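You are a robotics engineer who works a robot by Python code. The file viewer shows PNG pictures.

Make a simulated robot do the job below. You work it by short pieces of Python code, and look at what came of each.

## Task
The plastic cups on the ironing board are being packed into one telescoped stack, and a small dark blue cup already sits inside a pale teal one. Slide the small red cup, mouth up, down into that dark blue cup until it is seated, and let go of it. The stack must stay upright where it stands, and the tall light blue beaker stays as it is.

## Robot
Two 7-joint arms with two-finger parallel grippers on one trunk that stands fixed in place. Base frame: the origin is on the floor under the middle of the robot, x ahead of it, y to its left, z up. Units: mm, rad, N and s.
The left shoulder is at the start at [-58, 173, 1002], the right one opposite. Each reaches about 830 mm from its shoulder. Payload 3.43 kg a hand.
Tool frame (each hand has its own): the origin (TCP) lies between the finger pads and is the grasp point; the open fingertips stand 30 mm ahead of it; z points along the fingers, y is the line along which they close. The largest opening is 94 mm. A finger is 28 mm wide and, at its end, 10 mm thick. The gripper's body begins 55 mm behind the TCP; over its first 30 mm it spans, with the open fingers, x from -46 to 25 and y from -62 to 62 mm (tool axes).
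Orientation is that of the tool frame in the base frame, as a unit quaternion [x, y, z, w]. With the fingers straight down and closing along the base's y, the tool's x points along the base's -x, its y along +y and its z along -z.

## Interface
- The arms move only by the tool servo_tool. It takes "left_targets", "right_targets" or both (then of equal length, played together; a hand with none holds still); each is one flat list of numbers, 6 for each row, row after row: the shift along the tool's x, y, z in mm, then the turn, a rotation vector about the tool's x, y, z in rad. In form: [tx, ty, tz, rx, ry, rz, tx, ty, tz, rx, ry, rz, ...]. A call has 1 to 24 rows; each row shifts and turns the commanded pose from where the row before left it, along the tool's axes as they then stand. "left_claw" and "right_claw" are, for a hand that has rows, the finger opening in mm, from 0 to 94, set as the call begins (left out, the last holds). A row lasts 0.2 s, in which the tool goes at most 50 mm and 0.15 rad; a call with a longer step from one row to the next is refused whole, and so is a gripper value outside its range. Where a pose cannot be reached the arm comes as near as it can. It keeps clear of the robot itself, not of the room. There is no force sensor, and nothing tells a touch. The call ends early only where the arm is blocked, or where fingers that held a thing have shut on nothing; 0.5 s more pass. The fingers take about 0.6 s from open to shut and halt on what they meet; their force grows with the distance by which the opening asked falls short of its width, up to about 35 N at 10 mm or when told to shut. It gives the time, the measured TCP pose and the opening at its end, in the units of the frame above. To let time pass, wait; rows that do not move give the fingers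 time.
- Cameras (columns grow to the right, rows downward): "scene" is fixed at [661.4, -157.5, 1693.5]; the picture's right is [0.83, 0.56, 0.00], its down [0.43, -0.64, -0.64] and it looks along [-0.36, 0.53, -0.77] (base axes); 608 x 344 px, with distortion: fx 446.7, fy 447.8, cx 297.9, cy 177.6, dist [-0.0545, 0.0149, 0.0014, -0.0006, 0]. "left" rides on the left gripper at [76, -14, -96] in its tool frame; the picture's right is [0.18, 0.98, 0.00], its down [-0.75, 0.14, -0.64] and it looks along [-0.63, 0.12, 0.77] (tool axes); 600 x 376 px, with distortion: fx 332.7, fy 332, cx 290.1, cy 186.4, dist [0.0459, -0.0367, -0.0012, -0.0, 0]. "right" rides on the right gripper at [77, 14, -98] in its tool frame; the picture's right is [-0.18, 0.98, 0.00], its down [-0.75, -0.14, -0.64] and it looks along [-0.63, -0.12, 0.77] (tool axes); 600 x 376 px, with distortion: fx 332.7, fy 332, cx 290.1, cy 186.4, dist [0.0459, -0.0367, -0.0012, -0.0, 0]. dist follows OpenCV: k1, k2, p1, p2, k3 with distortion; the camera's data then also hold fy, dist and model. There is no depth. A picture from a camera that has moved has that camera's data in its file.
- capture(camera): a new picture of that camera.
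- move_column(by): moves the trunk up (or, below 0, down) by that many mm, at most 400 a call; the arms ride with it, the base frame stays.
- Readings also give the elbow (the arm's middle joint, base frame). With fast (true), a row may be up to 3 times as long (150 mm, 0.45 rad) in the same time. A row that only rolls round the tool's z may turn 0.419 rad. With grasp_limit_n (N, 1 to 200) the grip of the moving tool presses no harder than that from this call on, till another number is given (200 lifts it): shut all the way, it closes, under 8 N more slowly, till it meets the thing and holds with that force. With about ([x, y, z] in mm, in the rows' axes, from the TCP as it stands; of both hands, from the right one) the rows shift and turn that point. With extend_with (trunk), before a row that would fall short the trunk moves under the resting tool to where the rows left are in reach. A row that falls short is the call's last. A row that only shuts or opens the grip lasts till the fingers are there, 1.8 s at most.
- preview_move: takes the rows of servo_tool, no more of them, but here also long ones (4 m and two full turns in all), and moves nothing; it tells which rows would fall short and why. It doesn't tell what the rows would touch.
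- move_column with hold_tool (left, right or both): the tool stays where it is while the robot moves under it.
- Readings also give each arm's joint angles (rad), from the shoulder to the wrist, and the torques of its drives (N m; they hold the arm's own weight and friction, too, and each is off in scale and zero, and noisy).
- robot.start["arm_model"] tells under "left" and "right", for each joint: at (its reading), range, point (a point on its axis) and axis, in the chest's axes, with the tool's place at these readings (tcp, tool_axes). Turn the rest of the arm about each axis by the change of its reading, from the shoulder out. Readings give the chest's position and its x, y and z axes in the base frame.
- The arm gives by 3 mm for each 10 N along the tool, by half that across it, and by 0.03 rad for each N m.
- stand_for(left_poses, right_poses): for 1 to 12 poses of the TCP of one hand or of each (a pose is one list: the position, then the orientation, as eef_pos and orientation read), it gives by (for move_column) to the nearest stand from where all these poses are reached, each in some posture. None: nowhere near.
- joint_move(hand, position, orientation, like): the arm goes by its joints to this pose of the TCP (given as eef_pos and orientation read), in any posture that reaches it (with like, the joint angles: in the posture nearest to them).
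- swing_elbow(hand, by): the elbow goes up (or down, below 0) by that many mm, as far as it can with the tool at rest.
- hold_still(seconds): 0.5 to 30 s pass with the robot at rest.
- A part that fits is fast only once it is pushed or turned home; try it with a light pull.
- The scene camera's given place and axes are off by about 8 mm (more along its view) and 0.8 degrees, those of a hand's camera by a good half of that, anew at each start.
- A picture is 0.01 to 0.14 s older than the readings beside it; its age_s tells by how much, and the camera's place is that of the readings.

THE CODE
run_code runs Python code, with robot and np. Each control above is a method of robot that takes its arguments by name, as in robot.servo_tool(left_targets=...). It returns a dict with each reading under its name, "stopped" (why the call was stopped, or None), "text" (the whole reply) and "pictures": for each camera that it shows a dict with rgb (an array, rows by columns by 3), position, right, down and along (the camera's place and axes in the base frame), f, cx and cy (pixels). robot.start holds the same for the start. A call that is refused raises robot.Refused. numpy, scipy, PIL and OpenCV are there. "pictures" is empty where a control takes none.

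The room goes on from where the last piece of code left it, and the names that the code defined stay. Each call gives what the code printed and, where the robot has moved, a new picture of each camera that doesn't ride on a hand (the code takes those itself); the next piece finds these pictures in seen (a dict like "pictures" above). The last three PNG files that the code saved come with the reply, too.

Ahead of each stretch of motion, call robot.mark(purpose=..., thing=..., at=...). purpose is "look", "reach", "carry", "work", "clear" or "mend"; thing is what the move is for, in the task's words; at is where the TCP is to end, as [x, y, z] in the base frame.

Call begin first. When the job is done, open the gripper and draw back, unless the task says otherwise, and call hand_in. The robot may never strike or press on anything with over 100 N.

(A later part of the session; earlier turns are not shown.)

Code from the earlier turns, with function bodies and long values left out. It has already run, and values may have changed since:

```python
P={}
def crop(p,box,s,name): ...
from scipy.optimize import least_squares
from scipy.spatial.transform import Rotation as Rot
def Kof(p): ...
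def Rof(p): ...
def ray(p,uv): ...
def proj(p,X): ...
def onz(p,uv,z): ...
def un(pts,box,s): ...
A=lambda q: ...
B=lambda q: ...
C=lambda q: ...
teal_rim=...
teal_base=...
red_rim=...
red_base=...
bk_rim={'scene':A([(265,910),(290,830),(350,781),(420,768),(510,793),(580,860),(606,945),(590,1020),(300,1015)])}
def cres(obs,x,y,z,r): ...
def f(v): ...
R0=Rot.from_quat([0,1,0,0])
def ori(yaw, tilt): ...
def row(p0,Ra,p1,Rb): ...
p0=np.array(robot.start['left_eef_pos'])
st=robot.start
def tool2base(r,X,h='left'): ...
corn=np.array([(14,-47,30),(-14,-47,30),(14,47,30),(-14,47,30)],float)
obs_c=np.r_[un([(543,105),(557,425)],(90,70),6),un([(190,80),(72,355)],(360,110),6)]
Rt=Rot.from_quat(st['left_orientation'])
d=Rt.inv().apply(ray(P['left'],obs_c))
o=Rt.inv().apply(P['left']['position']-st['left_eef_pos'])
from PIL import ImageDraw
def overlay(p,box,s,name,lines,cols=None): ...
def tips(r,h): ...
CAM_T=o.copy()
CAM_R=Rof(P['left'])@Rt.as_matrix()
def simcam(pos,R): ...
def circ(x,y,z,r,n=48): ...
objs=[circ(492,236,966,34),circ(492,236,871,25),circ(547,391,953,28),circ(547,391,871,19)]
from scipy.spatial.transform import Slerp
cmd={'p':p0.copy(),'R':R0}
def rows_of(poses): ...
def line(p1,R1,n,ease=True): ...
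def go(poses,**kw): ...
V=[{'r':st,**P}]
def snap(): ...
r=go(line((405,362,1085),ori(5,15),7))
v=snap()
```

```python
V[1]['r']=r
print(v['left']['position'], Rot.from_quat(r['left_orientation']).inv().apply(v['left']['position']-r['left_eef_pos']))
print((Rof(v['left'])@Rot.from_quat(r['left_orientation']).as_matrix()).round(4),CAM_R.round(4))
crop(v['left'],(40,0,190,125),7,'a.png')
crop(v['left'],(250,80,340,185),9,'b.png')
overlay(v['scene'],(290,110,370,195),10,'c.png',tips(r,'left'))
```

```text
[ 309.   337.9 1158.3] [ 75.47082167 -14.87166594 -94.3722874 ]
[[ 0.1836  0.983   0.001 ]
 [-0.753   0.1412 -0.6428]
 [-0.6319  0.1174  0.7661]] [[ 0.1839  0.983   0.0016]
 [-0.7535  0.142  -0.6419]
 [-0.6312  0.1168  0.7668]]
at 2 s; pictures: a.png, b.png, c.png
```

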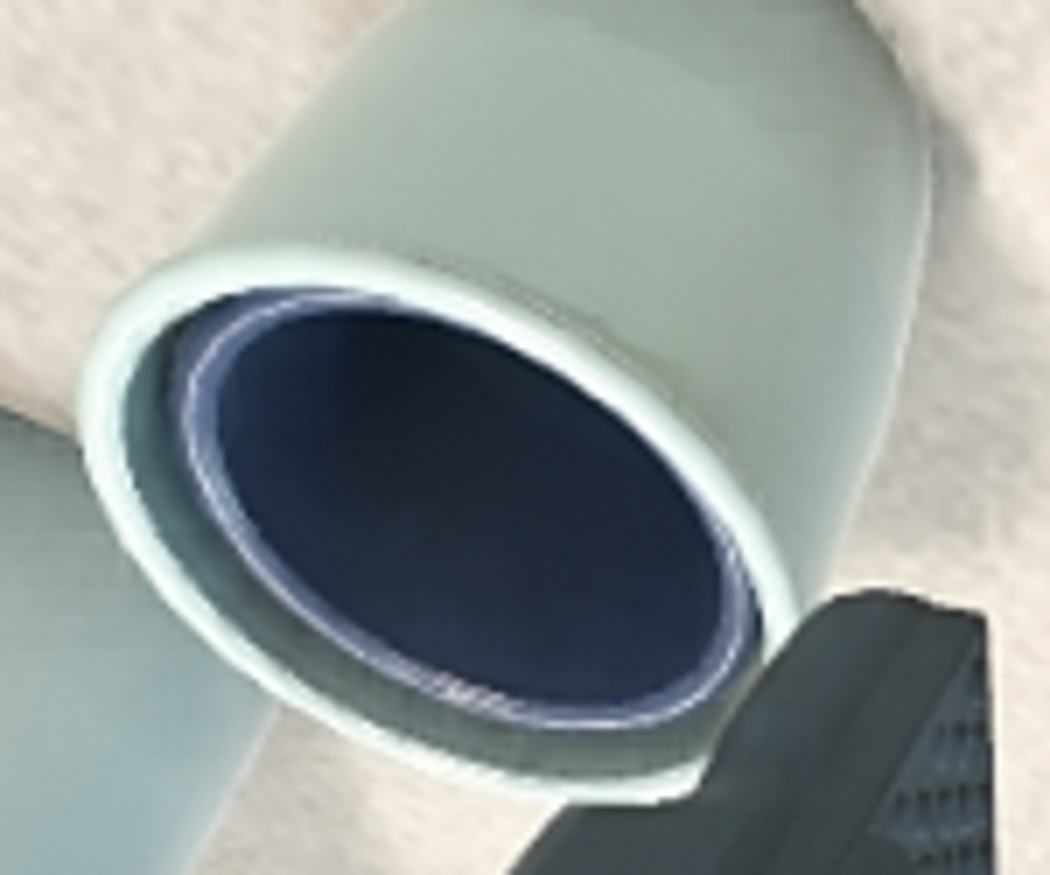

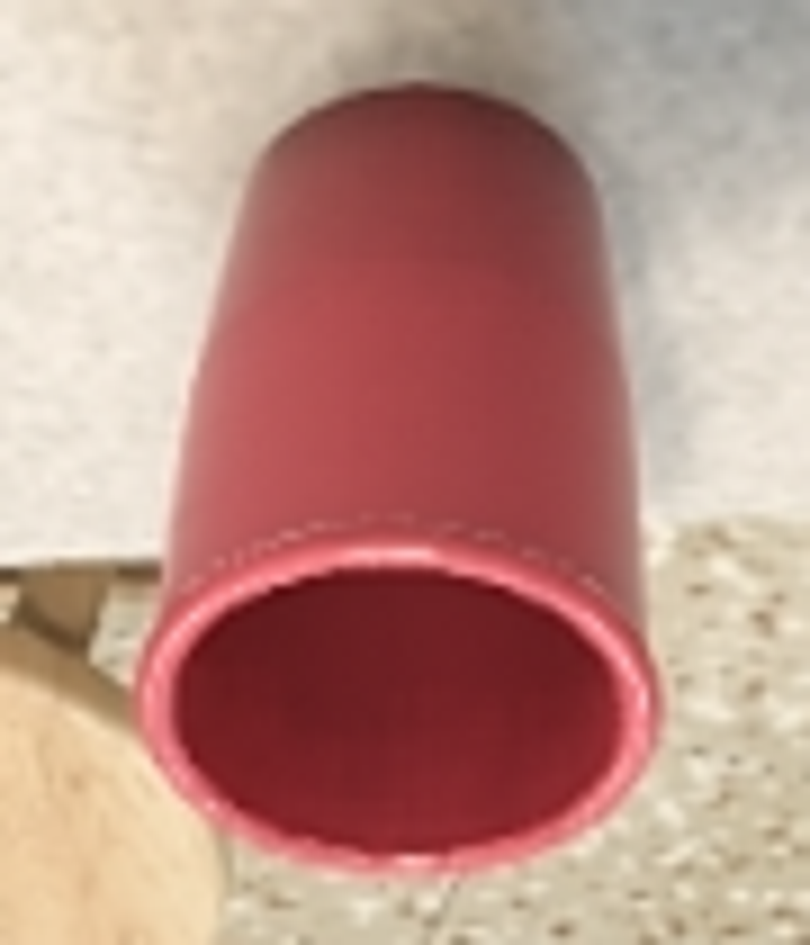

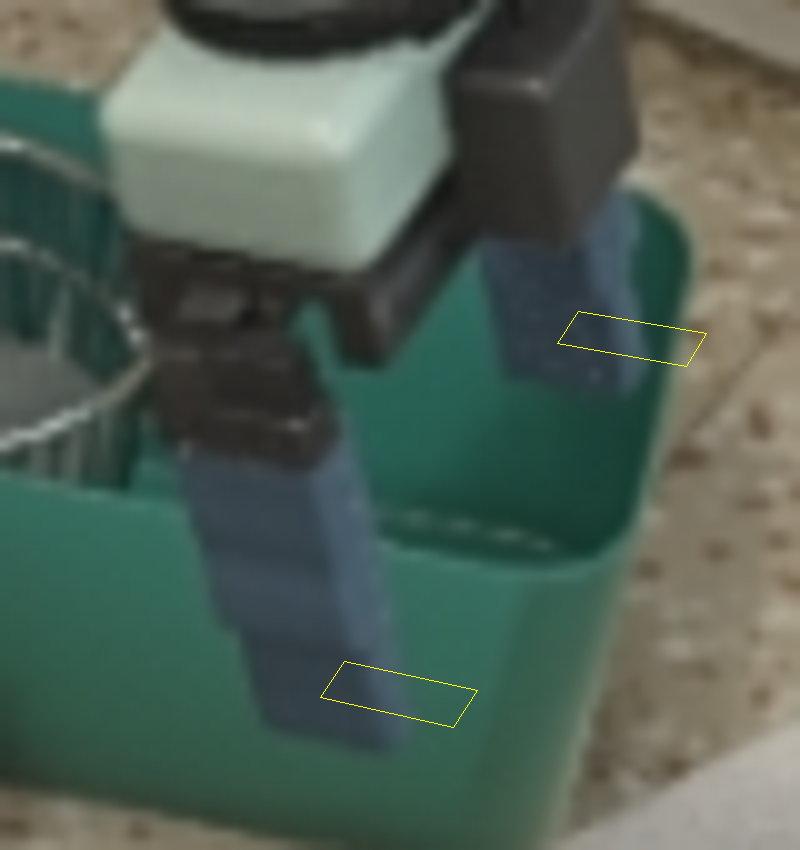

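```python
from scipy.ndimage import map_coordinates
NOM_T=np.array([76,-14,-96.]); NOM_R=Rot.from_matrix((CAM_R+Rof(v['left'])@Rot.from_quat(r['left_orientation']).as_matrix())/2).as_matrix()
V[0]['cmd']=(p0.copy(),R0); V[1]['cmd']=(cmd['p'].copy(),cmd['R'])
def tcp_est(v):
    R=Rot.from_quat(v['r']['left_orientation'])
    Rc=Rot.from_matrix(Rof(v['left']).T@NOM_R)
    Rm=Rot.concatenate([R,Rc]).mean()
    return (np.array(v['r']['left_eef_pos'])+(v['left']['position']-Rm.apply(NOM_T))+v['cmd'][0])/3,Rm
a1=lambda q:un(q,(40,0),7); b1=lambda q:un(q,(250,80),9)
OBS=[ # view, cam, kind, pts
 (0,'scene','teal_out',teal_rim['scene']),(0,'scene','teal_base',teal_base['scene']),
 (0,'scene','red_out',red_rim['scene']),(0,'scene','red_base',red_base['scene']),
 (0,'left','teal_base',teal_base['left']),(0,'left','red_base',red_base['left']),
 (0,'left','teal_in',B([(145,354),(200,362),(250,385),(290,420),(313,465)])),
 (0,'right','teal_in',C([(365,456),(430,418),(500,395),(570,385),(630,395),(675,425),(694,470)])),
 (0,'right','teal_base',teal_base['right']),(0,'right','red_base',red_base['right']),
 (1,'left','teal_out',a1([(78,400),(92,338),(125,292),(165,263),(88,465),(130,555),(200,640),(270,698),(350,745),(450,782),(550,801),(640,805),(800,612)])),
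 (1,'left','teal_in',a1([(122,410),(140,350),(190,308),(280,285),(400,296),(500,335),(600,398),(690,480),(745,565),(763,630)])),
 (1,'left','red_out',b1([(136,695),(145,645),(150,755),(205,820),(300,862),(405,876),(510,865),(600,822),(648,768),(663,710),(652,655)])),
 (1,'left','red_in',b1([(172,705),(195,645),(260,595),(330,571),(400,565),(480,576),(560,615),(610,670),(622,715)])),
 (1,'left','red_base',b1([(265,152),(300,118),(360,92),(420,83),(480,92),(540,122),(580,160)])),
]
# finger tip corners: (view,cam,hand,sx,sy,outer,uv)
FC=[(0,'left','left',sx,sy,0,uv) for (sx,sy),uv in zip([(1,-1),(-1,-1),(1,1),(-1,1)],obs_c)]
s0=lambda q:un([q],(215,40),9)[0]; s1=lambda q:un([q],(290,110),10)[0]; s2=lambda q:un([q],(90,170),8)[0]
FC+=[(0,'scene','left',1,1,0,s0((505,476))),(0,'scene','left',-1,1,0,s0((603,522))),(0,'scene','left',-1,-1,0,s0((335,768))),(0,'scene','left',1,-1,1,s0((206,741))),(0,'scene','left',-1,-1,1,s0((308,793))),
 (1,'scene','left',1,1,0,s1((503,376))),(1,'scene','left',-1,1,0,s1((625,400))),(1,'scene','left',1,-1,1,s1((265,727))),(1,'scene','left',-1,-1,1,s1((392,756))),(1,'scene','left',-1,-1,0,s1((412,724))),
 (0,'scene','right',1,1,0,s2((637,372))),(0,'scene','right',-1,1,0,s2((738,440)))]
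FC+=[(0,'right','right',sx,sy,0,un([q],(0,0),2)[0]) for (sx,sy),q in zip([(1,-1),(-1,-1),(1,1),(-1,1)],[(341,257),(388,352),(801,175),(798,290)])]
names=dict(st=3,sr=3,lt=3,lr=3,rt=3,rr=3,teal=2,red=2,z0=1,th=1,tR=1,ta=1,tb=1,rh=1,rR=1,ra=1,rb=1,fw=1,fy=1,fz=1)
init=dict(teal=[492,236],red=[547,391],z0=[871],th=[93],tR=[32],ta=[2],tb=[25],rh=[80],rR=[26],ra=[2],rb=[19],fw=[13],fy=[0],fz=[30])
def unpack(x,nv):
    d={};i=0
    for k,n in names.items(): d[k]=x[i:i+n] if n>1 else x[i]; i+=n
    d['dv']=x[i:].reshape(nv,3); return d
def setcam(p,pos,M):
    q=dict(p); q['position']=pos; q['right'],q['down'],q['along']=M; return q
def hand(d,i,h):
    if h=='right': return np.array(st['right_eef_pos']),R0
    if 'est' not in V[i]: V[i]['est']=tcp_est(V[i])
    p,R=V[i]['est']; return p+(d['dv'][i] if i<len(d['dv']) else 0),R
def cam(d,i,c):
    if c=='left':
        p,R=hand(d,i,'left'); return setcam(V[i][c],p+R.apply(NOM_T+d['lt']),Rot.from_rotvec(d['lr']).as_matrix()@NOM_R@R.as_matrix().T)
    k=c[0]
    return setcam(V[i][c],V[0][c]['position']+d[k+'t'],Rot.from_rotvec(d[k+'r']).as_matrix()@Rof(V[0][c]))
def raycirc(p,uv,c,R):
    # signed distance (mm) of rays from a horizontal circle, and range
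    dd=ray(p,uv); X=onz(p,uv,c[2]); e=X[:,:2]-c[:2]; sg=np.sign(np.hypot(*e.T)-R); a=np.arctan2(e[:,1],e[:,0])
    for _ in range(5):
        Q=c+R*np.c_[np.cos(a),np.sin(a),0*a]-p['position']; T=R*np.c_[-np.sin(a),np.cos(a),0*a]
        Qp=Q-dd*(Q*dd).sum(1)[:,None]; Tp=T-dd*(T*dd).sum(1)[:,None]
        a=a-0.8*(Qp*Tp).sum(1)/(Tp*Tp).sum(1)
    return sg*np.linalg.norm(Qp,axis=1),np.linalg.norm(Q,axis=1)
def resid(x,nv,verbose=False):
    d=unpack(x,nv); o=[]; cs={}
    def gc(i,c):
        if (i,c) not in cs: cs[i,c]=cam(d,i,c)
        return cs[i,c]
    for i,c,k,uv in OBS:
        p=gc(i,c); ob,part=k.split('_'); q=ob[0]
        if part=='base': cc=np.r_[d[ob],d['z0']+1];R=d[q+'b'];off=0
        else: cc=np.r_[d[ob],d['z0']+d[q+'h']];R=d[q+'R'];off=d[q+'a']*(1 if part=='out' else -1)
        s,rg=raycirc(p,uv,cc,R); e=(s-off)/rg*p['f']
        if verbose: print(i,c,k,e.round(1))
        o+=list(e/0.5)
    for i,c,h,sx,sy,out,uv in FC:
        p,R=hand(d,i,h); w=V[i]['r'][h+'_width']/2
        e=proj(gc(i,c),p+R.apply([sx*d['fw'],sy*(w+d['fy']+8*out),d['fz']]))[0]-uv
        if verbose: print(i,c,h,sx,sy,out,e.round(1))
        o+=list(e/0.8)
    o+=list(d['st']/6)+list(d['sr']/0.01)+list(d['lt']/3.5)+list(d['lr']/0.006)+list(d['rt']/3.5)+list(d['rr']/0.006)+list(d['dv'].ravel()/0.6)+[(d['fw']-13.5)/1,d['fy']/1.5,(d['fz']-30)/0.7]
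    return np.array(o)
def solve(nv):
    x0=np.concatenate([init.get(k,[0]*n) for k,n in names.items()]+[np.zeros(3*nv)]).astype(float)
    s=least_squares(resid,x0,args=(nv,),loss='soft_l1',x_scale='jac'); sd=np.sqrt(np.diag(np.linalg.inv(s.jac.T@s.jac)))
    d=unpack(s.x,nv); e=unpack(sd,nv)
    for k in d: print(k,np.round(d[k],4 if k in('sr','lr','rr') else 1),'+-',np.round(e[k],4 if k in('sr','lr','rr') else 1))
    resid(s.x,nv,True); return d
D=solve(2)
```

```text
st [ 4.1 -0.9 -2.5] +- [4.2 3.  3.7]
sr [-0.0103 -0.0106  0.0059] +- [0.0046 0.005  0.0032]
lt [  5.2   0.5 -11.1] +- [0.7 0.6 1.1]
lr [ 0.0054 -0.0051 -0.0049] +- [0.0035 0.0033 0.0027]
rt [ 1.2  1.1 -2.5] +- [0.7 0.5 1.1]
rr [-0.0044  0.0038 -0.0002] +- [0.0041 0.0026 0.003 ]
teal [490.4 240.6] +- [0.9 0.8]
red [547.1 400.6] +- [1.1 1. ]
z0 877.2 +- 1.9
th 89.7 +- 1.2
tR 32.6 +- 0.2
ta 1.8 +- 0.1
tb 27.6 +- 0.6
rh 79.0 +- 1.0
rR 26.8 +- 0.2
ra 2.2 +- 0.2
rb 22.4 +- 0.6
fw 13.4 +- 0.2
fy 0.8 +- 0.3
fz 30.0 +- 0.7
dv [[ 0.  -0.   0.4]
 [-0.  -0.1 -0.3]] +- [[0.5 0.5 0.6]
 [0.5 0.5 0.6]]
0 scene teal_out [-0.2  0.1  0.   0.1  0.1 -0.2 -0.3 -0.  -0.1 -0.1 -0.1 -0.1]
0 scene teal_base [ 0.3  0.2 -0.   0.4  0.2]
0 scene red_out [ 0.1 -0.2  0.   0.1  0.3 -0.  -0.1  0.1  0.1  0.   0.   0. ]
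0 scene red_base [-0.2  0.   0.1  0.2 -0.3]
0 left teal_base [-0.1 -0.   0.  -0.1 -0.1]
0 left red_base [-0.   0.   0.2  0.1 -0.2]
0 left teal_in [-0.1  0.4  0.3  0.  -0.2]
0 right teal_in [-0.2  0.1  0.1  0.2  0.1 -0.1  0.1]
0 right teal_base [-0.5 -0.1  0.1  0.1 -0.1]
0 right red_base [-0.1  0.   0.1  0.1]
1 left teal_out [-0.1 -0.1 -0.   0.2 -0.1  0.1  0.4  0.6  0.5 -0.  -0.4 -0.   0.1]
1 left teal_in [-0.  -0.1 -0.2 -0.1  0.4  0.3 -0.   0.  -0.1 -0.2]
1 left red_out [-0.2 -0.  -0.   0.2 -0.1 -0.2  0.1  0.1  0.1 -0.   0. ]
1 left red_in [ 0.3 -0.2 -0.2  0.1  0.2  0.3 -0.1 -0.3 -0. ]
1 left red_base [-0.1 -0.  -0.1  0.1  0.1 -0.1  0.1]
0 left left 1 -1 0 [0.2 0.2]
0 left left -1 -1 0 [-0.5 -0.3]
0 left left 1 1 0 [0.2 0.2]
0 left left -1 1 0 [ 0.  -0.2]
0 scene left 1 1 0 [-0.   0.1]
0 scene left -1 1 0 [ 0.2 -0.1]
0 scene left -1 -1 0 [0.1 0.2]
0 scene left 1 -1 1 [ 0.3 -0. ]
0 scene left -1 -1 1 [ 0.4 -0.1]
1 scene left 1 1 0 [-0.  0.]
1 scene left -1 1 0 [ 0.  -0.2]
1 scene left 1 -1 1 [-0.1 -0.1]
1 scene left -1 -1 1 [-0.  -0.1]
1 scene left -1 -1 0 [-0.1  0.2]
0 scene right 1 1 0 [-0.4  0.4]
0 scene right -1 1 0 [-0.2  0.1]
0 right right 1 -1 0 [ 0.1 -0.8]
0 right right -1 -1 0 [0.1 0.5]
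0 right right 1 1 0 [0.  0.2]
0 right right -1 1 0 [-0.  0.]
at 2 s; pictures: none, as the robot has not moved
```

```python
import inspect
_res0=resid
def resid(x,nv,verbose=False):
    o=_res0(x,nv,verbose and VERB); d=unpack(x,nv); n=18+3*nv+3; k=len(o)-n
    o[k:k+3]=Rof(V[0]['scene'])@d['st']/np.array([5,5,12]); o[k+6:k+9]=NOM_R@d['lt']/np.array([3,3,8]); o[k+12:k+15]=Rof(V[0]['right'])@d['rt']/np.array([3,3,8])
    return o
VERB=False
D=solve(2)
L1=cam(D,1,'left'); S=cam(D,1,'scene'); RC=cam(D,1,'right')
blue={'l_mid':(L1,a1([(300,300),(240,322),(200,365),(190,410),(205,480),(250,555),(320,622),(400,672),(500,710),(600,722),(680,703),(725,660),(740,610),(728,555)]),0),
'l_in':(L1,a1([(300,316),(250,340),(222,380),(218,420),(232,480),(275,548),(700,655),(720,610),(715,560)]),-1),
'r_in':(RC,C([(560,402),(600,420),(622,460),(612,520),(570,570)]),-1),
's_in':(S,A([(150,455),(170,403),(240,376),(310,400),(336,455),(320,510),(170,508)]),-1)}
def fb(v):
    o=[]
    for k,(p,uv,sg) in blue.items():
        s,rg=raycirc(p,uv,v[:3],v[3]); o+=list((s-sg*1.9)/rg*p['f'])
    return o
s=least_squares(fb,[490,240,960,27]); print('blue',s.x.round(1),s.fun.round(1)); BL=s.x
def profile(p,uv,c):
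    dd=ray(p,uv); o=p['position']; t=((c-o[:2])@dd[:,:2].T)/(dd[:,:2]**2).sum(1); X=o+dd*t[:,None]
    return np.c_[X[:,2]-D['z0'],np.hypot(*(X[:,:2]-c).T)]
print(profile(L1,b1([(250,185),(232,245),(213,315),(196,370),(184,420),(174,490),(165,560),(160,600)]),D['red']).round(1))
print(profile(L1,b1([(597,200),(608,260),(618,330),(630,390),(637,450),(641,520),(644,580),(645,620)]),D['red']).round(1))
print(profile(L1,a1([(925,120),(932,180),(922,270),(900,380),(880,450),(850,530),(830,580)]),D['teal']).round(1))
def model(D):
    z=D['z0'];return [circ(*D['teal'],z+D['th'],D['tR']),circ(*D['teal'],z+1,D['tb']),circ(*D['red'],z+D['rh'],D['rR']),circ(*D['red'],z+1,D['rb']),circ(*BL)]
overlay(L1,(40,0,190,125),7,'a.png',model(D)); overlay(L1,(250,80,340,185),9,'b.png',model(D)); overlay(S,(300,190,430,300),8,'c.png',model(D))
```

```text
st [ 3.3 -1.1 -2.4] +- [3.8 3.  3.8]
sr [-0.0099 -0.0114  0.0062] +- [0.0047 0.0046 0.0032]
lt [  5.3   0.5 -11.1] +- [0.7 0.6 1.1]
lr [ 0.006  -0.0053 -0.0049] +- [0.0035 0.0033 0.0027]
rt [ 1.2  1.1 -2.5] +- [0.7 0.5 1.1]
rr [-0.0042  0.0036 -0.0004] +- [0.0041 0.0026 0.003 ]
teal [490.5 240.6] +- [1.  0.8]
red [547.2 400.7] +- [1.1 1. ]
z0 877.3 +- 2.0
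th 89.6 +- 1.2
tR 32.6 +- 0.2
ta 1.8 +- 0.1
tb 27.6 +- 0.6
rh 79.0 +- 1.0
rR 26.8 +- 0.2
ra 2.2 +- 0.2
rb 22.4 +- 0.6
fw 13.4 +- 0.2
fy 0.8 +- 0.3
fz 30.0 +- 0.7
dv [[-0.  -0.   0.3]
 [-0.  -0.1 -0.3]] +- [[0.5 0.5 0.6]
 [0.5 0.5 0.6]]
blue [490.4 240.8 962.   26.5] [-0.3 -0.2  0.1  0.1  0.1  0.3  0.3  0.1  0.1  0.1  0.1 -0.   0.1 -0.4
  0.4  0.1 -0.1 -0.4 -0.4 -0.3 -0.5 -0.   0.2  0.3 -0.1 -0.6 -0.2 -0.2
  0.1  0.4  0.6  1.   0.3  0.2  0.3]
[[-3.9 21.5]
 [ 7.4 23.1]
 [20.2 24.5]
 [29.9 25.9]
 [38.4 26.7]
 [49.7 27. ]
 [60.6 27.2]
 [66.6 27.3]]
[[-3.8 22.1]
 [ 7.3 23.4]
 [19.8 24.5]
 [30.1 25.9]
 [40.1 26.6]
 [51.2 26.9]
 [60.4 27.2]
 [66.4 27.2]]
[[-22.7  22.8]
 [-11.1  26.4]
 [  7.7  29.5]
 [ 30.   32. ]
 [ 43.8  32.8]
 [ 59.1  33.1]
 [ 68.3  33.2]]
at 2 s; pictures: a.png, b.png, c.png
```

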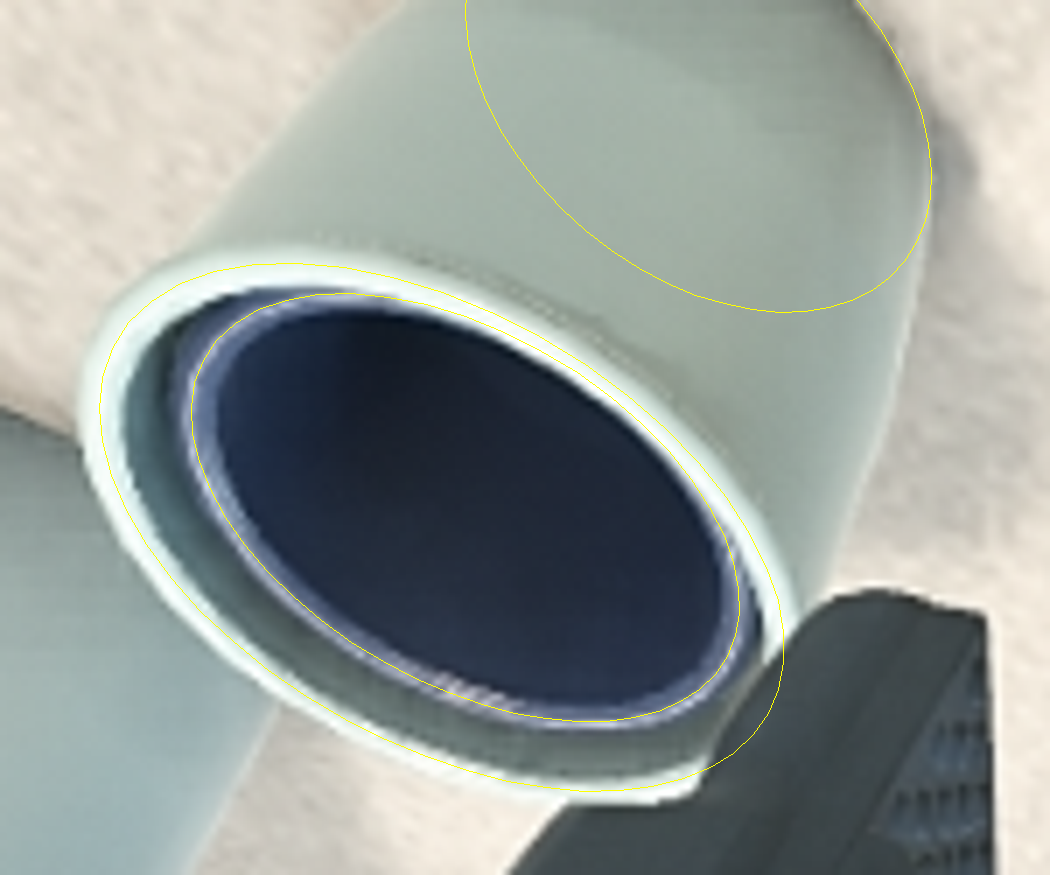

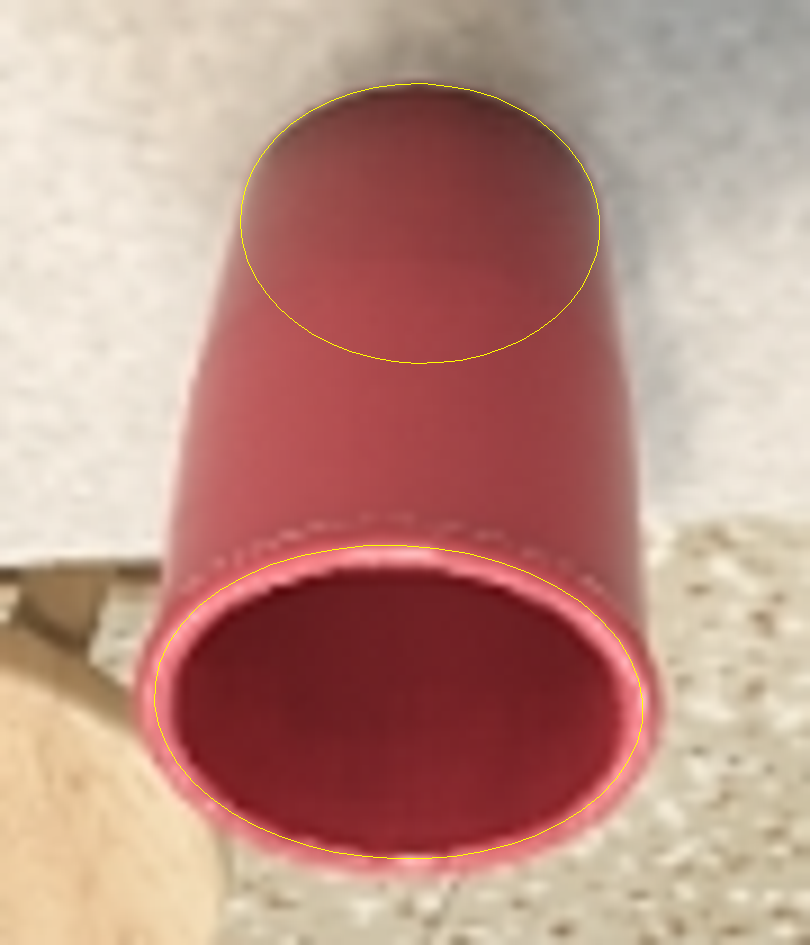

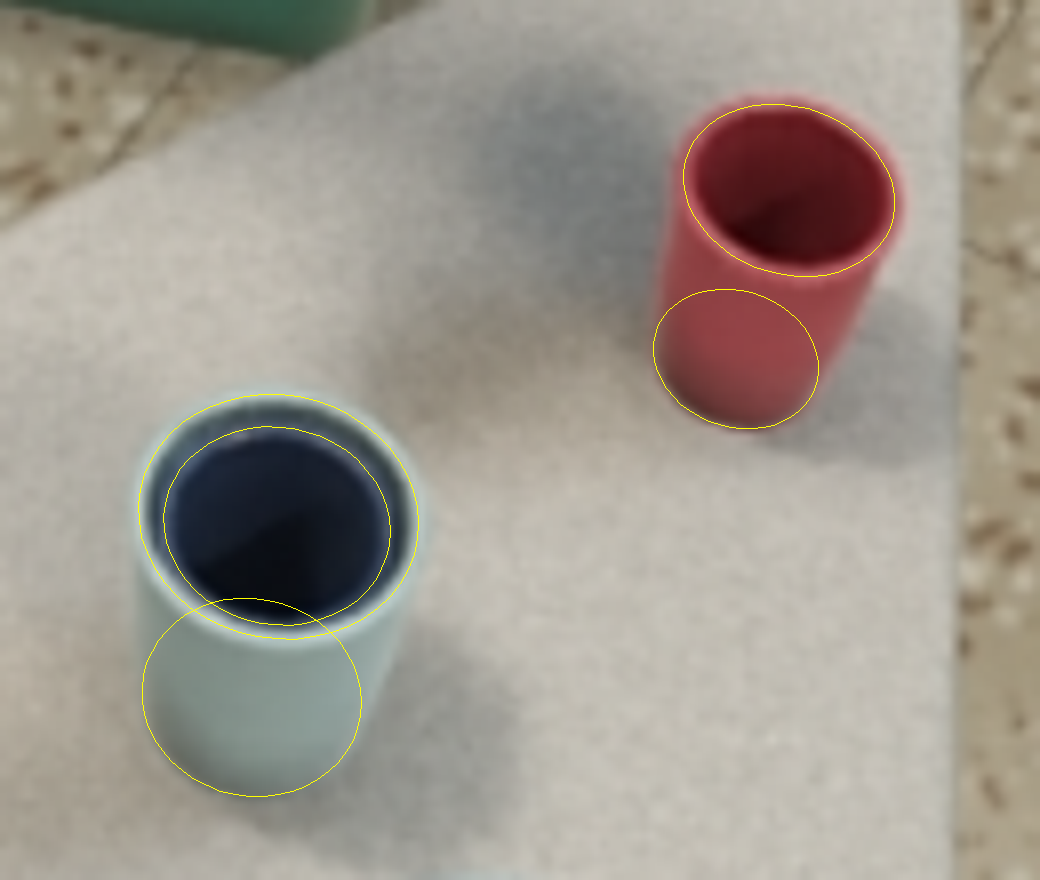

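```python
Rg=ori(12,27)
RIM_T=np.array([-2,0,11.])
rim=np.r_[D['red'],D['z0']+D['rh']]
pg=rim-Rg.apply(RIM_T); print(pg)
ph=np.r_[BL[:2],BL[2]+7+10+D['rh']]-Rg.apply(RIM_T)
chk=[(pg,Rg),(pg+[-3,-8,55],Rg),(pg+[-25,-70,108],Rg),(ph,Rg),(ph-[0,0,60],Rg)]
txt=robot.preview_move(left_targets=rows_of(chk))['text']; print(txt)
def bez(ctrl,R1,n,rfrac=1.0,e=0.6):
    ctrl=[cmd['p']]+[np.array(c,float) for c in ctrl]
    from math import comb
    m=len(ctrl)-1; u=np.linspace(0,1,400)
    X=sum(comb(m,k)*(u**k*(1-u)**(m-k))[:,None]*ctrl[k] for k in range(m+1))
    sarc=np.r_[0,np.cumsum(np.linalg.norm(np.diff(X,axis=0),axis=1))]; sarc/=sarc[-1]
    t=np.arange(1,n+1)/n; t=(1-e)*t+e*(3*t**2-2*t**3)
    sl=Slerp([0,1],Rot.concatenate([cmd['R'],R1]))
    return [(np.array([np.interp(q,sarc,X[:,j]) for j in range(3)]),sl(min(q/rfrac,1.0))) for q in t]
assert 'every row' in txt
robot.mark(purpose='reach',thing='small red cup',at=[float(x) for x in pg])
r=go(bez([pg-Rg.apply([0,0,95]),pg],Rg,9,0.8),left_claw=78)
def snap2(r):
    v=snap(); v['r']=r; v['cmd']=(cmd['p'].copy(),cmd['R']); return v
v=snap2(r)
overlay(cam(D,2,'left'),(0,0,600,376),2,'a.png',model(D)[2:4])
overlay(cam(D,2,'scene'),(330,150,440,260),8,'b.png',model(D)[2:4]+tips(r,'left'))
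```

```text
[540.58967079 399.26113968 965.18813489]
every row is in reach
stopped None t 4.2 cmd [540.6 399.3 965.2] meas [535.9, 399.8, 989.2] dR [ 0.0426 -0.0142  0.0148] w 78.1
[0.213, 0.513, -0.014, 1.087, -0.363, 0.838, 0.038] [0.26, 4.38, -0.47, 5.72, 0.88, 0.23, 0.2] [-91.4, -2.6, 1006.8] [292.6, 15.1, 1157.0]
at 4 s; pictures: scene, a.png, b.png
```

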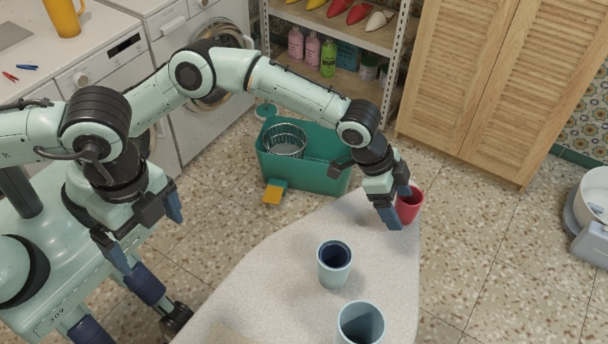

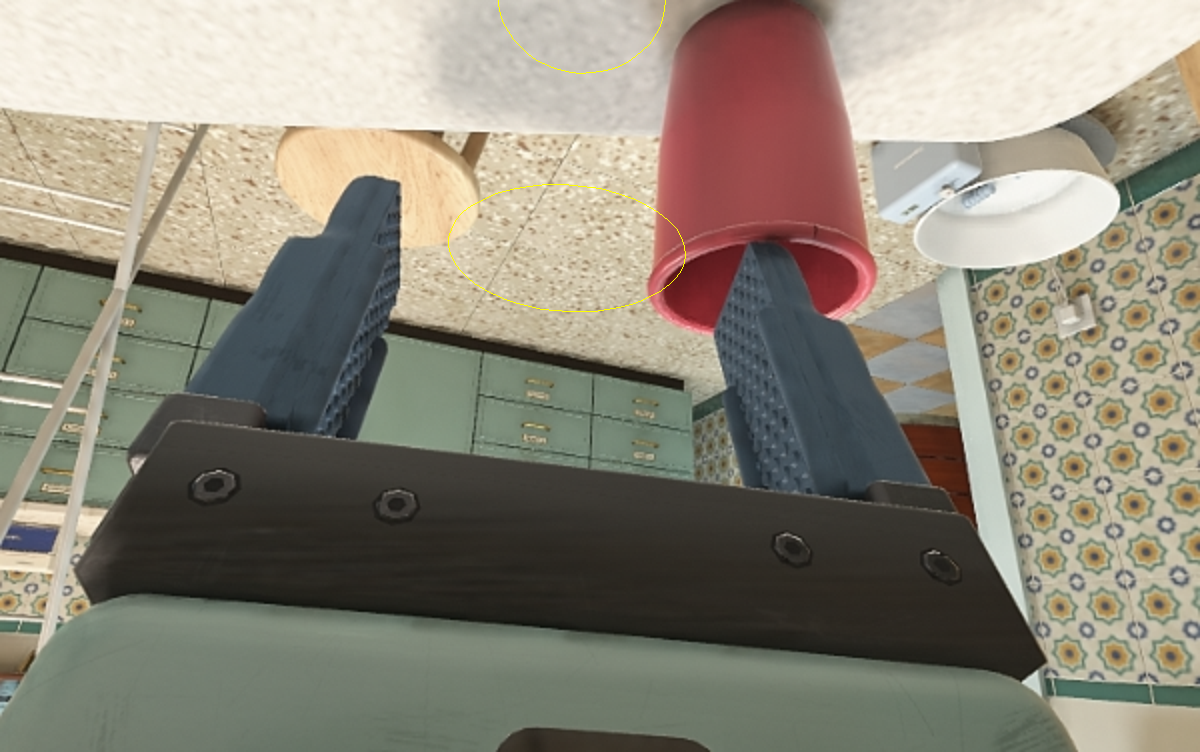

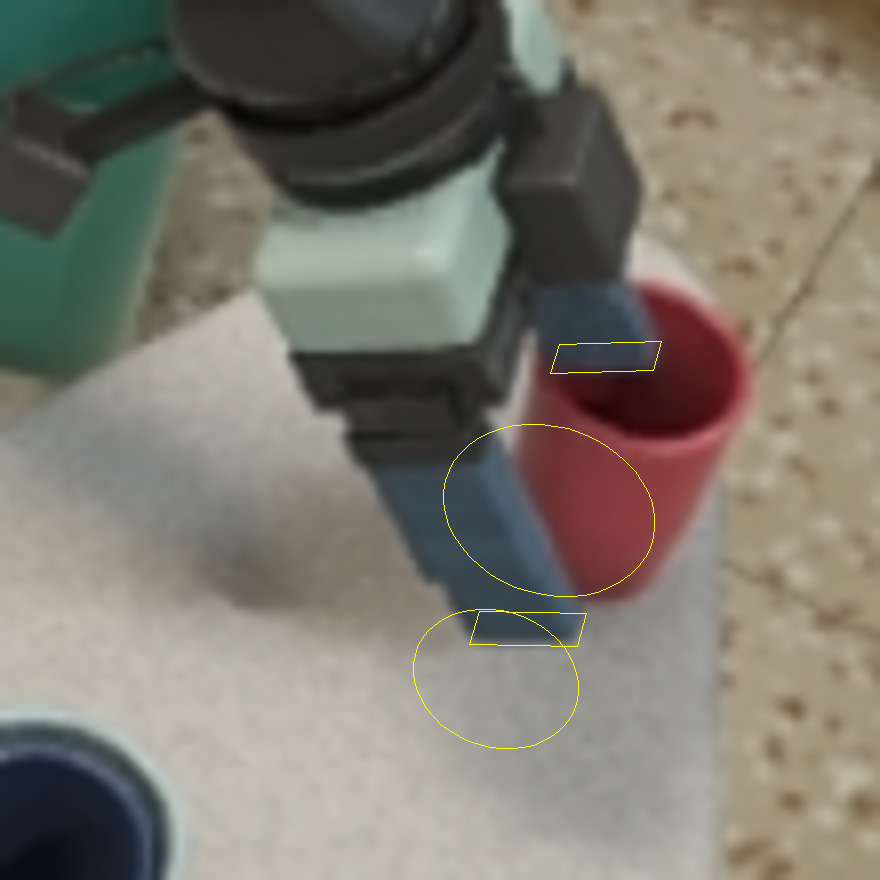

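```python
print(r['text'])
def tcp_est2(v):
    R=Rot.from_quat(v['r']['left_orientation']); Rc=Rot.from_matrix(Rof(v['left']).T@NOM_R); Rm=Rot.concatenate([R,Rc]).mean()
    return (np.array(v['r']['left_eef_pos'])+(v['left']['position']-Rm.apply(NOM_T)))/2,Rm
V[2]['est']=tcp_est2(V[2]); print(V[2]['est'][0])
print(tips(r,'left')[1].round(1))
crop(v['left'],(310,0,450,180),6,'a.png')
crop(v['scene'],(380,170,440,245),12,'b.png')
crop(v['right'],(0,0,600,376),2,'c.png')
```

```text
time: 4.2
left_eef_pos: [535.9, 399.8, 989.2]
left_orientation: [-0.104, 0.964, 0.046, 0.241]
left_width: 78.1
left_joint angles: [0.213, 0.513, -0.014, 1.087, -0.363, 0.838, 0.038]
left_joint torques: [0.26, 4.38, -0.47, 5.72, 0.88, 0.23, 0.2]
left_elbow: [158.6, 304.0, 1206.5]
right_eef_pos: [292.6, 15.1, 1157.0]
right_orientation: [0.0, 1.0, 0.001, 0.002]
right_width: 94.0
right_joint angles: [-0.991, 0.337, -0.25, 1.288, -0.272, 1.656, 0.721]
right_joint torques: [-4.03, -8.38, 1.88, -4.86, 0.12, -0.07, 0.05]
right_elbow: [68.7, -169.1, 1301.1]
left joints allow a turn about the tool's z of: [3.316, -3.491]
trunk travel left (down, up): [-279.0, 56.0]
chest position: [-91.4, -2.6, 1006.8]
chest axes: [[0.9902, 0.0004, -0.14], [0.0, 1.0, 0.0023], [0.14, -0.0023, 0.9902]]
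[536.51122851 398.72545062 989.38023134]
[[528.8 439.5 957.7]
 [552.9 444.5 971. ]
 [550.7 454.2 971.3]
 [526.6 449.2 958.1]
 [528.8 439.5 957.7]]
at 4 s; pictures: a.png, b.png, c.png
```

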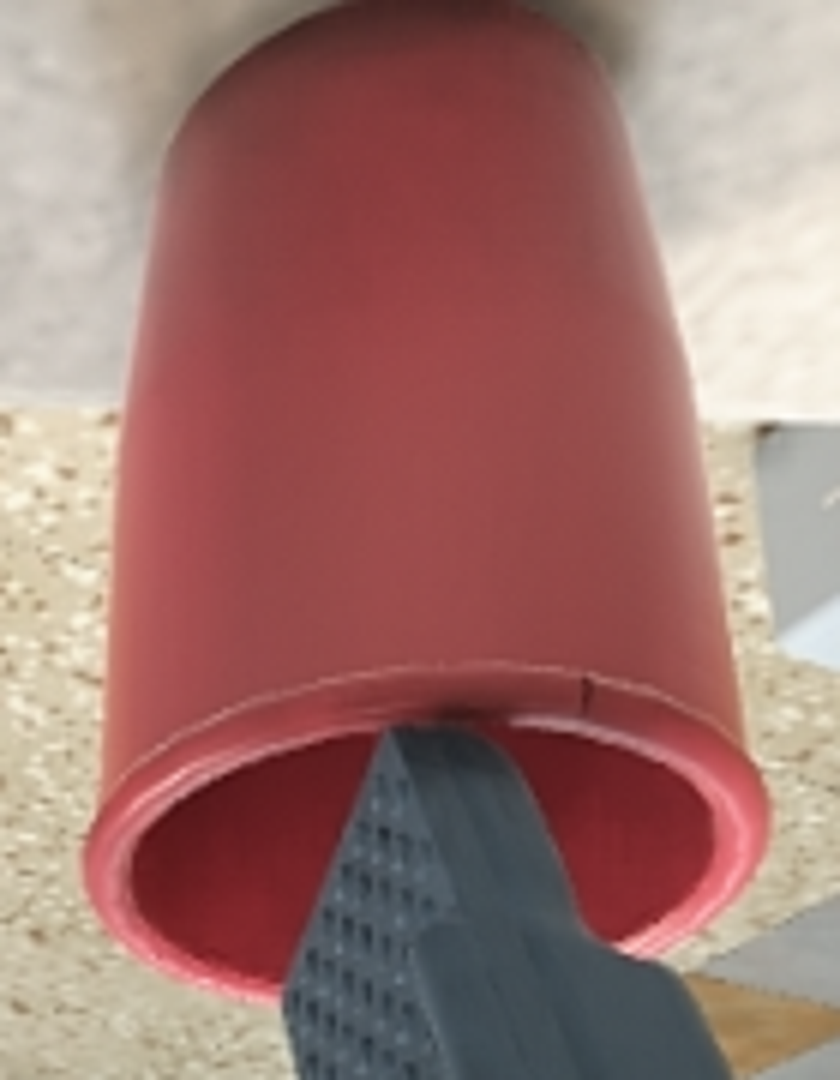

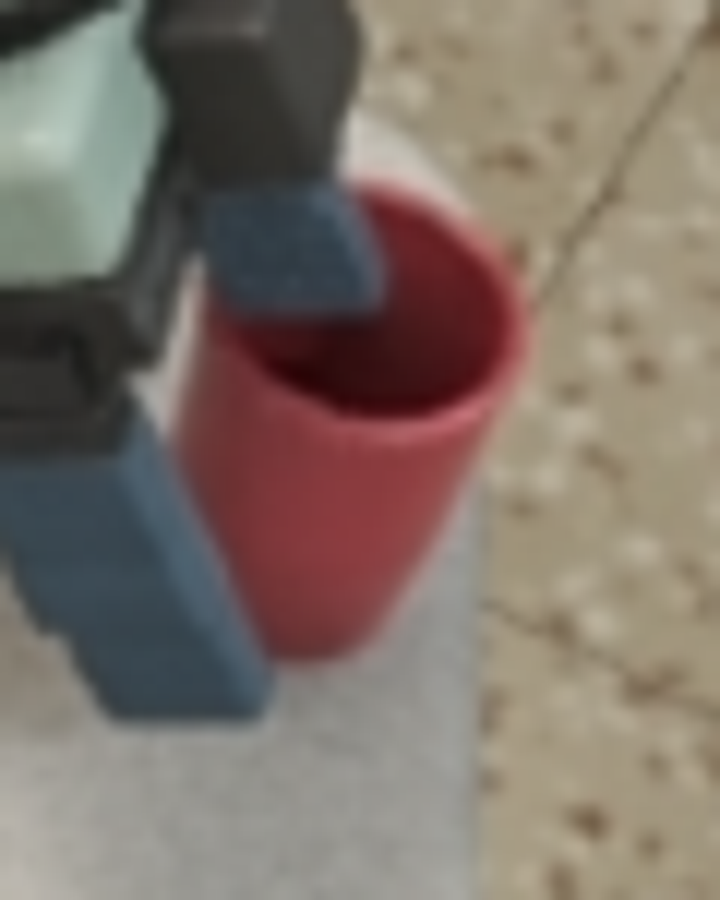

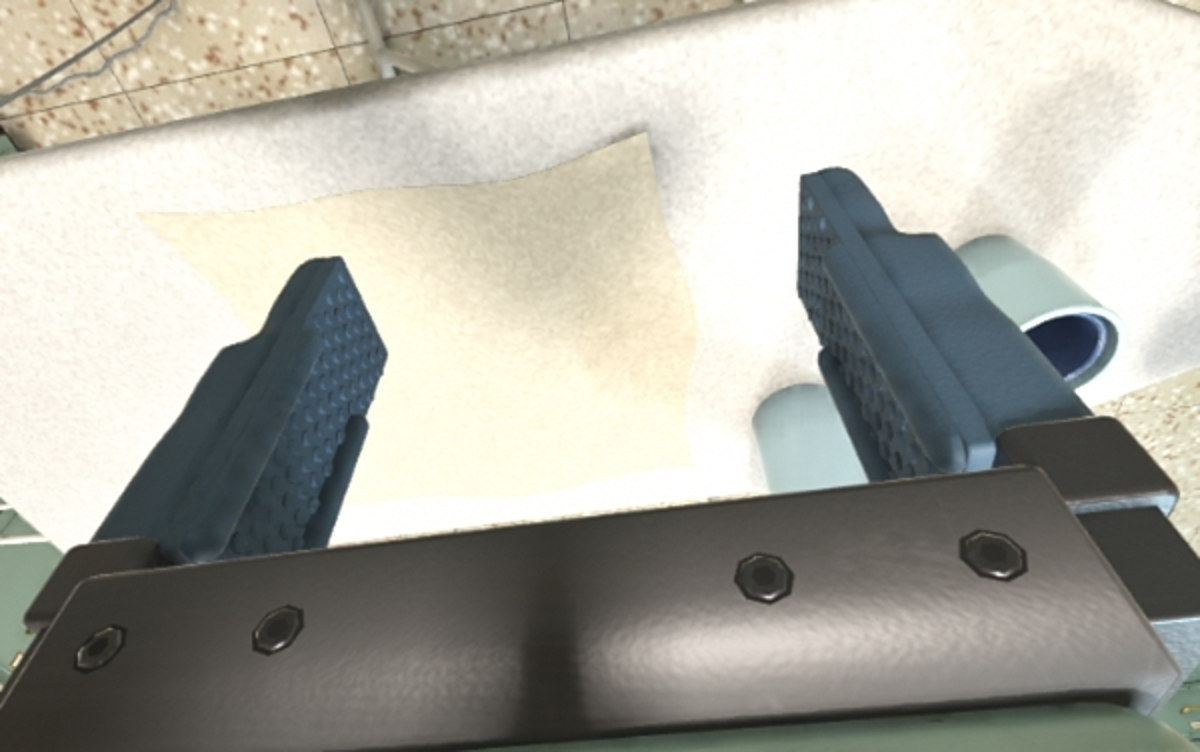

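```python
def incup(p,c,tl):
    # camera in the frame of a cup whose rim centre is c and whose tilt is rotvec tl
    R=Rot.from_rotvec([tl[0],tl[1],0]); return setcam(p,R.inv().apply(p['position']-c),Rof(p)@R.as_matrix())
PZ=np.array([0,7.4,20,30,39,50,60,67,79]); PR=np.array([22.3,23.2,24.5,25.9,26.65,26.95,27.2,27.25,27.4])
def fitcup(obs,x0,ptilt=1.0):
    def f(x):
        o=[]
        for p,k,uv in obs:
            q=incup(p,x[:3],x[3:])
            if k=='side':
                dd=ray(q,uv); oo=q['position']; t=((-oo[:2])@dd[:,:2].T)/(dd[:,:2]**2).sum(1); X=oo+dd*t[:,None]
                o+=list((np.hypot(*X[:,:2].T)-np.interp(X[:,2]+D['rh'],PZ,PR))/t*p['f']); continue
            if k=='base': s,rg=raycirc(q,uv,np.array([0,0,1-D['rh']]),D['rb'])
            else: s,rg=raycirc(q,uv,np.zeros(3),D['rR']); s=s-D['ra']*(1 if k=='out' else -1)
            o+=list(s/rg*p['f'])
        return np.r_[o,x[3:]/ptilt*0.5]
    s=least_squares(f,np.r_[x0,0,0],x_scale=[1,1,1,.01,.01],loss='soft_l1',f_scale=0.5)
    sd=0.5*np.sqrt(np.diag(np.linalg.inv(s.jac.T@s.jac)))
    base=s.x[:3]+Rot.from_rotvec([*s.x[3:],0]).apply([0,0,-D['rh']])
    print('rim',s.x[:3].round(1),'tilt deg',np.degrees(s.x[3:]).round(1),'base',base.round(1),'sd',sd.round(3)); print(s.fun.round(1)); return s.x,base
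def cuplines(x):
    R=Rot.from_rotvec([*x[3:],0]); return [x[:3]+R.apply(circ(0,0,0,D['rR'])),x[:3]+R.apply(circ(0,0,1-D['rh'],D['rb']))]
L2=cam(D,2,'left'); S2=cam(D,2,'scene')
a2=lambda q:un(q,(310,0),6); b2=lambda q:un(q,(380,170),12)
x2,base2=fitcup([(L2,'out',a2([(82,870),(95,915),(140,965),(200,993),(270,1004),(650,952),(710,915),(757,865),(772,815)])),
 (L2,'base',a2([(178,130),(215,80),(270,35),(330,6),(545,8),(585,38)])),
 (L2,'side',a2([(150,250),(130,380),(114,520),(104,750),(635,170),(675,320),(708,470),(738,680)])),
 (S2,'out',b2([(380,181),(450,205),(505,260),(529,330),(510,390),(455,428),(380,436)])),
 (S2,'base',b2([(280,660),(320,663),(360,652)]))],[552,450,956])
overlay(L2,(310,0,450,180),6,'a.png',cuplines(x2)); overlay(S2,(380,170,440,245),12,'b.png',cuplines(x2))
print('board edge',onz(S2,[(420,200),(420,220),(420,240),(419,280)],D['z0']-5).round(0))
```

```text
rim [548.3 454.9 957. ] tilt deg [0.7 0.3] base [547.9 455.9 878. ] sd [0.596 0.477 0.347 0.008 0.01 ]
[-0.3  0.1  0.8  0.8 -0.3 -0.9 -0.9 -0.6 -0.5  0.1 -0.3 -0.3 -0.3  0.4
  0.4  0.3  0.2 -0.2 -0.3  0.  -0.1 -0.   0.2  0.4  0.5  0.1 -0.2 -0.5
 -1.  -1.3 -0.7 -0.4 -0.1  0.   0. ]
board edge [[560. 528. 872.]
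 [583. 475. 872.]
 [604. 426. 872.]
 [642. 337. 872.]]
at 4 s; pictures: a.png, b.png
```

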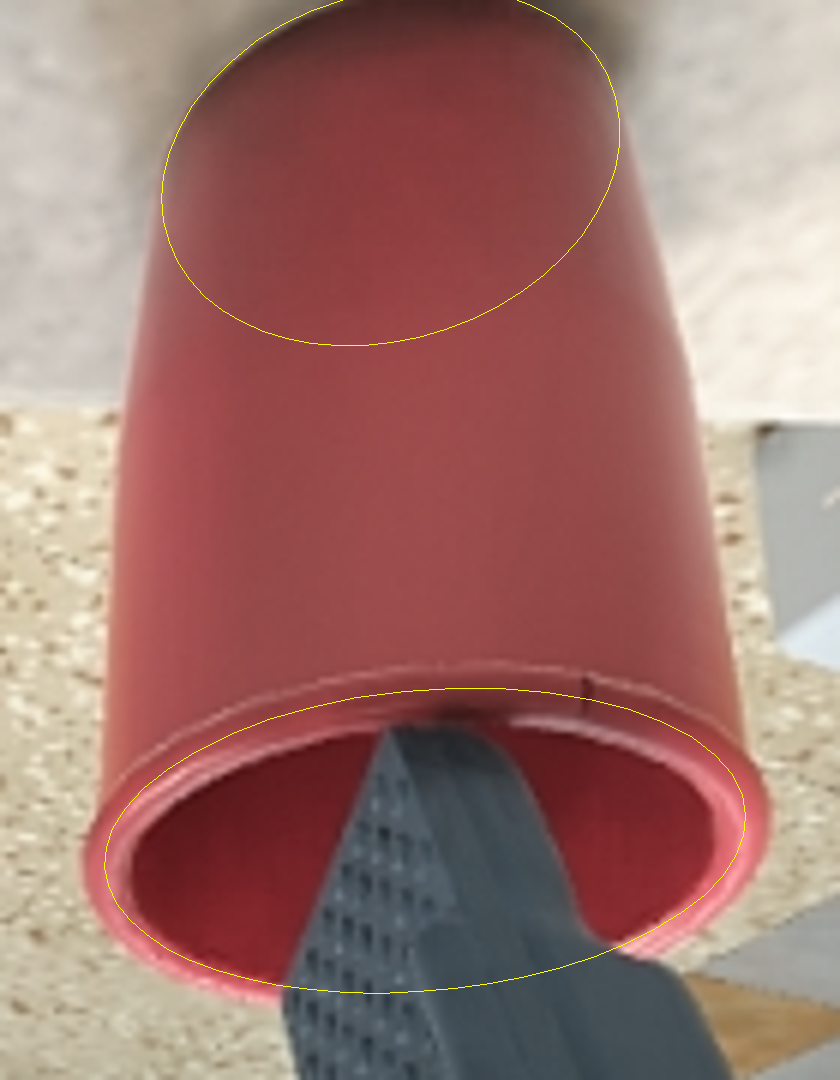

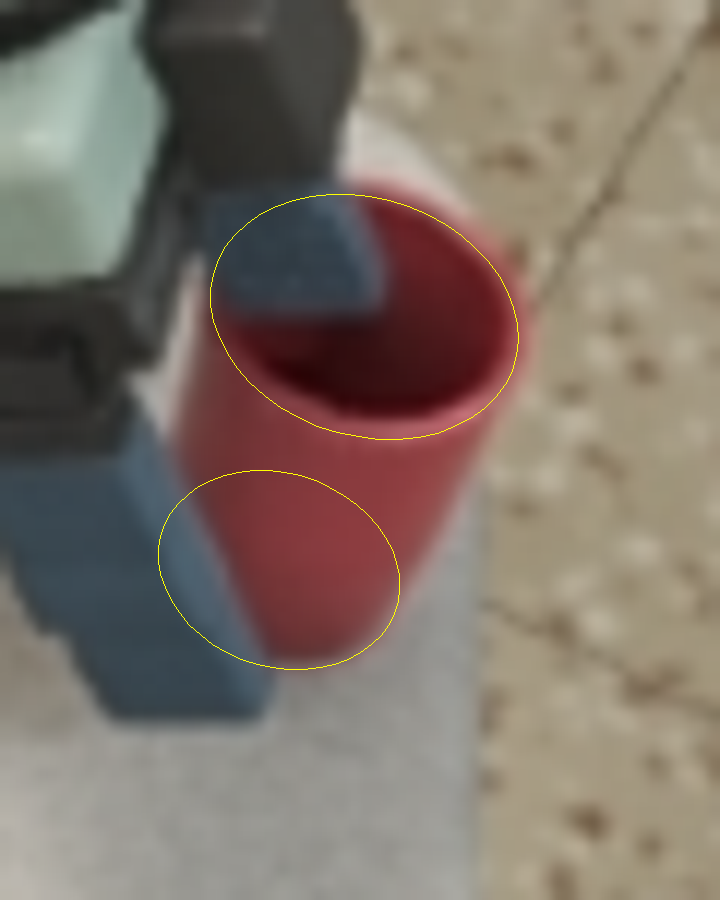

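```python
pm,Rm=V[2]['est']
dcon=(pm+Rm.apply([14,43,30]))-(cmd['p']+cmd['R'].apply([14,43,30])); print('deflection at contact',dcon.round(1))
rim=np.array([548.3,455.3,956.4])
for yaw,tilt in [(12,27),(18,30),(20,32),(20,35)]:
    Rn=ori(yaw,tilt); g=rim-Rn.apply(RIM_T); ph=np.r_[BL[:2],BL[2]+17+D['rh']]-Rn.apply(RIM_T)
    chk=[(g+[-10,-3,45],Rn),(g,Rn),(g+[-3,-8,55],Rn),(g+[-25,-100,108],Rn),(ph,Rn),(ph-[0,0,60],Rn)]
    print(yaw,tilt,robot.preview_move(left_targets=rows_of(chk))['text'],robot.stand_for(left_poses=[[float(x) for x in list(w)+list(R.as_quat())] for w,R in chk])['text'])
```

```text
deflection at contact [-4.4  0.7 25.9]
12 27 every row is in reach by: None
18 30 every row is in reach by: 0.0
20 32 every row is in reach by: 0.0
20 35 every row is in reach by: 0.0
at 4 s; pictures: scene
```

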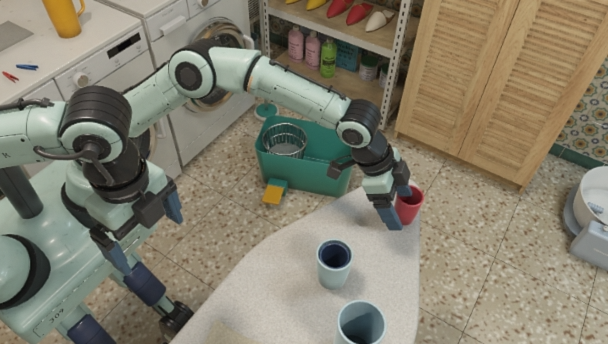

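```python
Rn=ori(18,30); g=rim-Rn.apply(RIM_T); hov=g+[-12,-4,43]
c0=cmd['p'].copy(); Rc=cmd['R']; sl=Slerp([0,1],Rot.concatenate([Rc,Rn]))
poses=[(c0+dcon*u,Rc) for u in (0.3,0.65,1.0)]+[(c0+dcon+[0,0,8],Rc),(c0+dcon+[0,0.5,16],Rc)]
q=c0+dcon+[0,0,20]
for u,dz in [(0.1,2),(0.35,4),(0.65,4),(0.88,2),(1,0)]: poses.append((q+(hov-q)*u+[0,0,dz],sl(u)))
robot.mark(purpose='mend',thing='small red cup',at=[float(x) for x in hov])
r=go(poses)
v=snap2(r)
overlay(cam(D,3,'left'),(0,0,600,376),2,'a.png',cuplines(np.r_[rim,0,0]))
overlay(cam(D,3,'scene'),(340,140,450,250),8,'b.png',cuplines(np.r_[rim,0,0])+tips(r,'left'))
```

```text
stopped None t 6.8 cmd [ 529.4  449.1 1007.9] meas [529.1, 449.6, 1007.7] dR [ 0.0006 -0.0006  0.002 ] w 78.1
[0.298, 0.497, -0.007, 1.011, -0.29, 0.864, 0.003] [-3.56, -11.94, 2.49, -9.41, -0.01, -0.47, -0.09] [-87.3, -0.5, 1007.8] [297.5, 17.3, 1155.1]
at 7 s; pictures: scene, a.png, b.png
```

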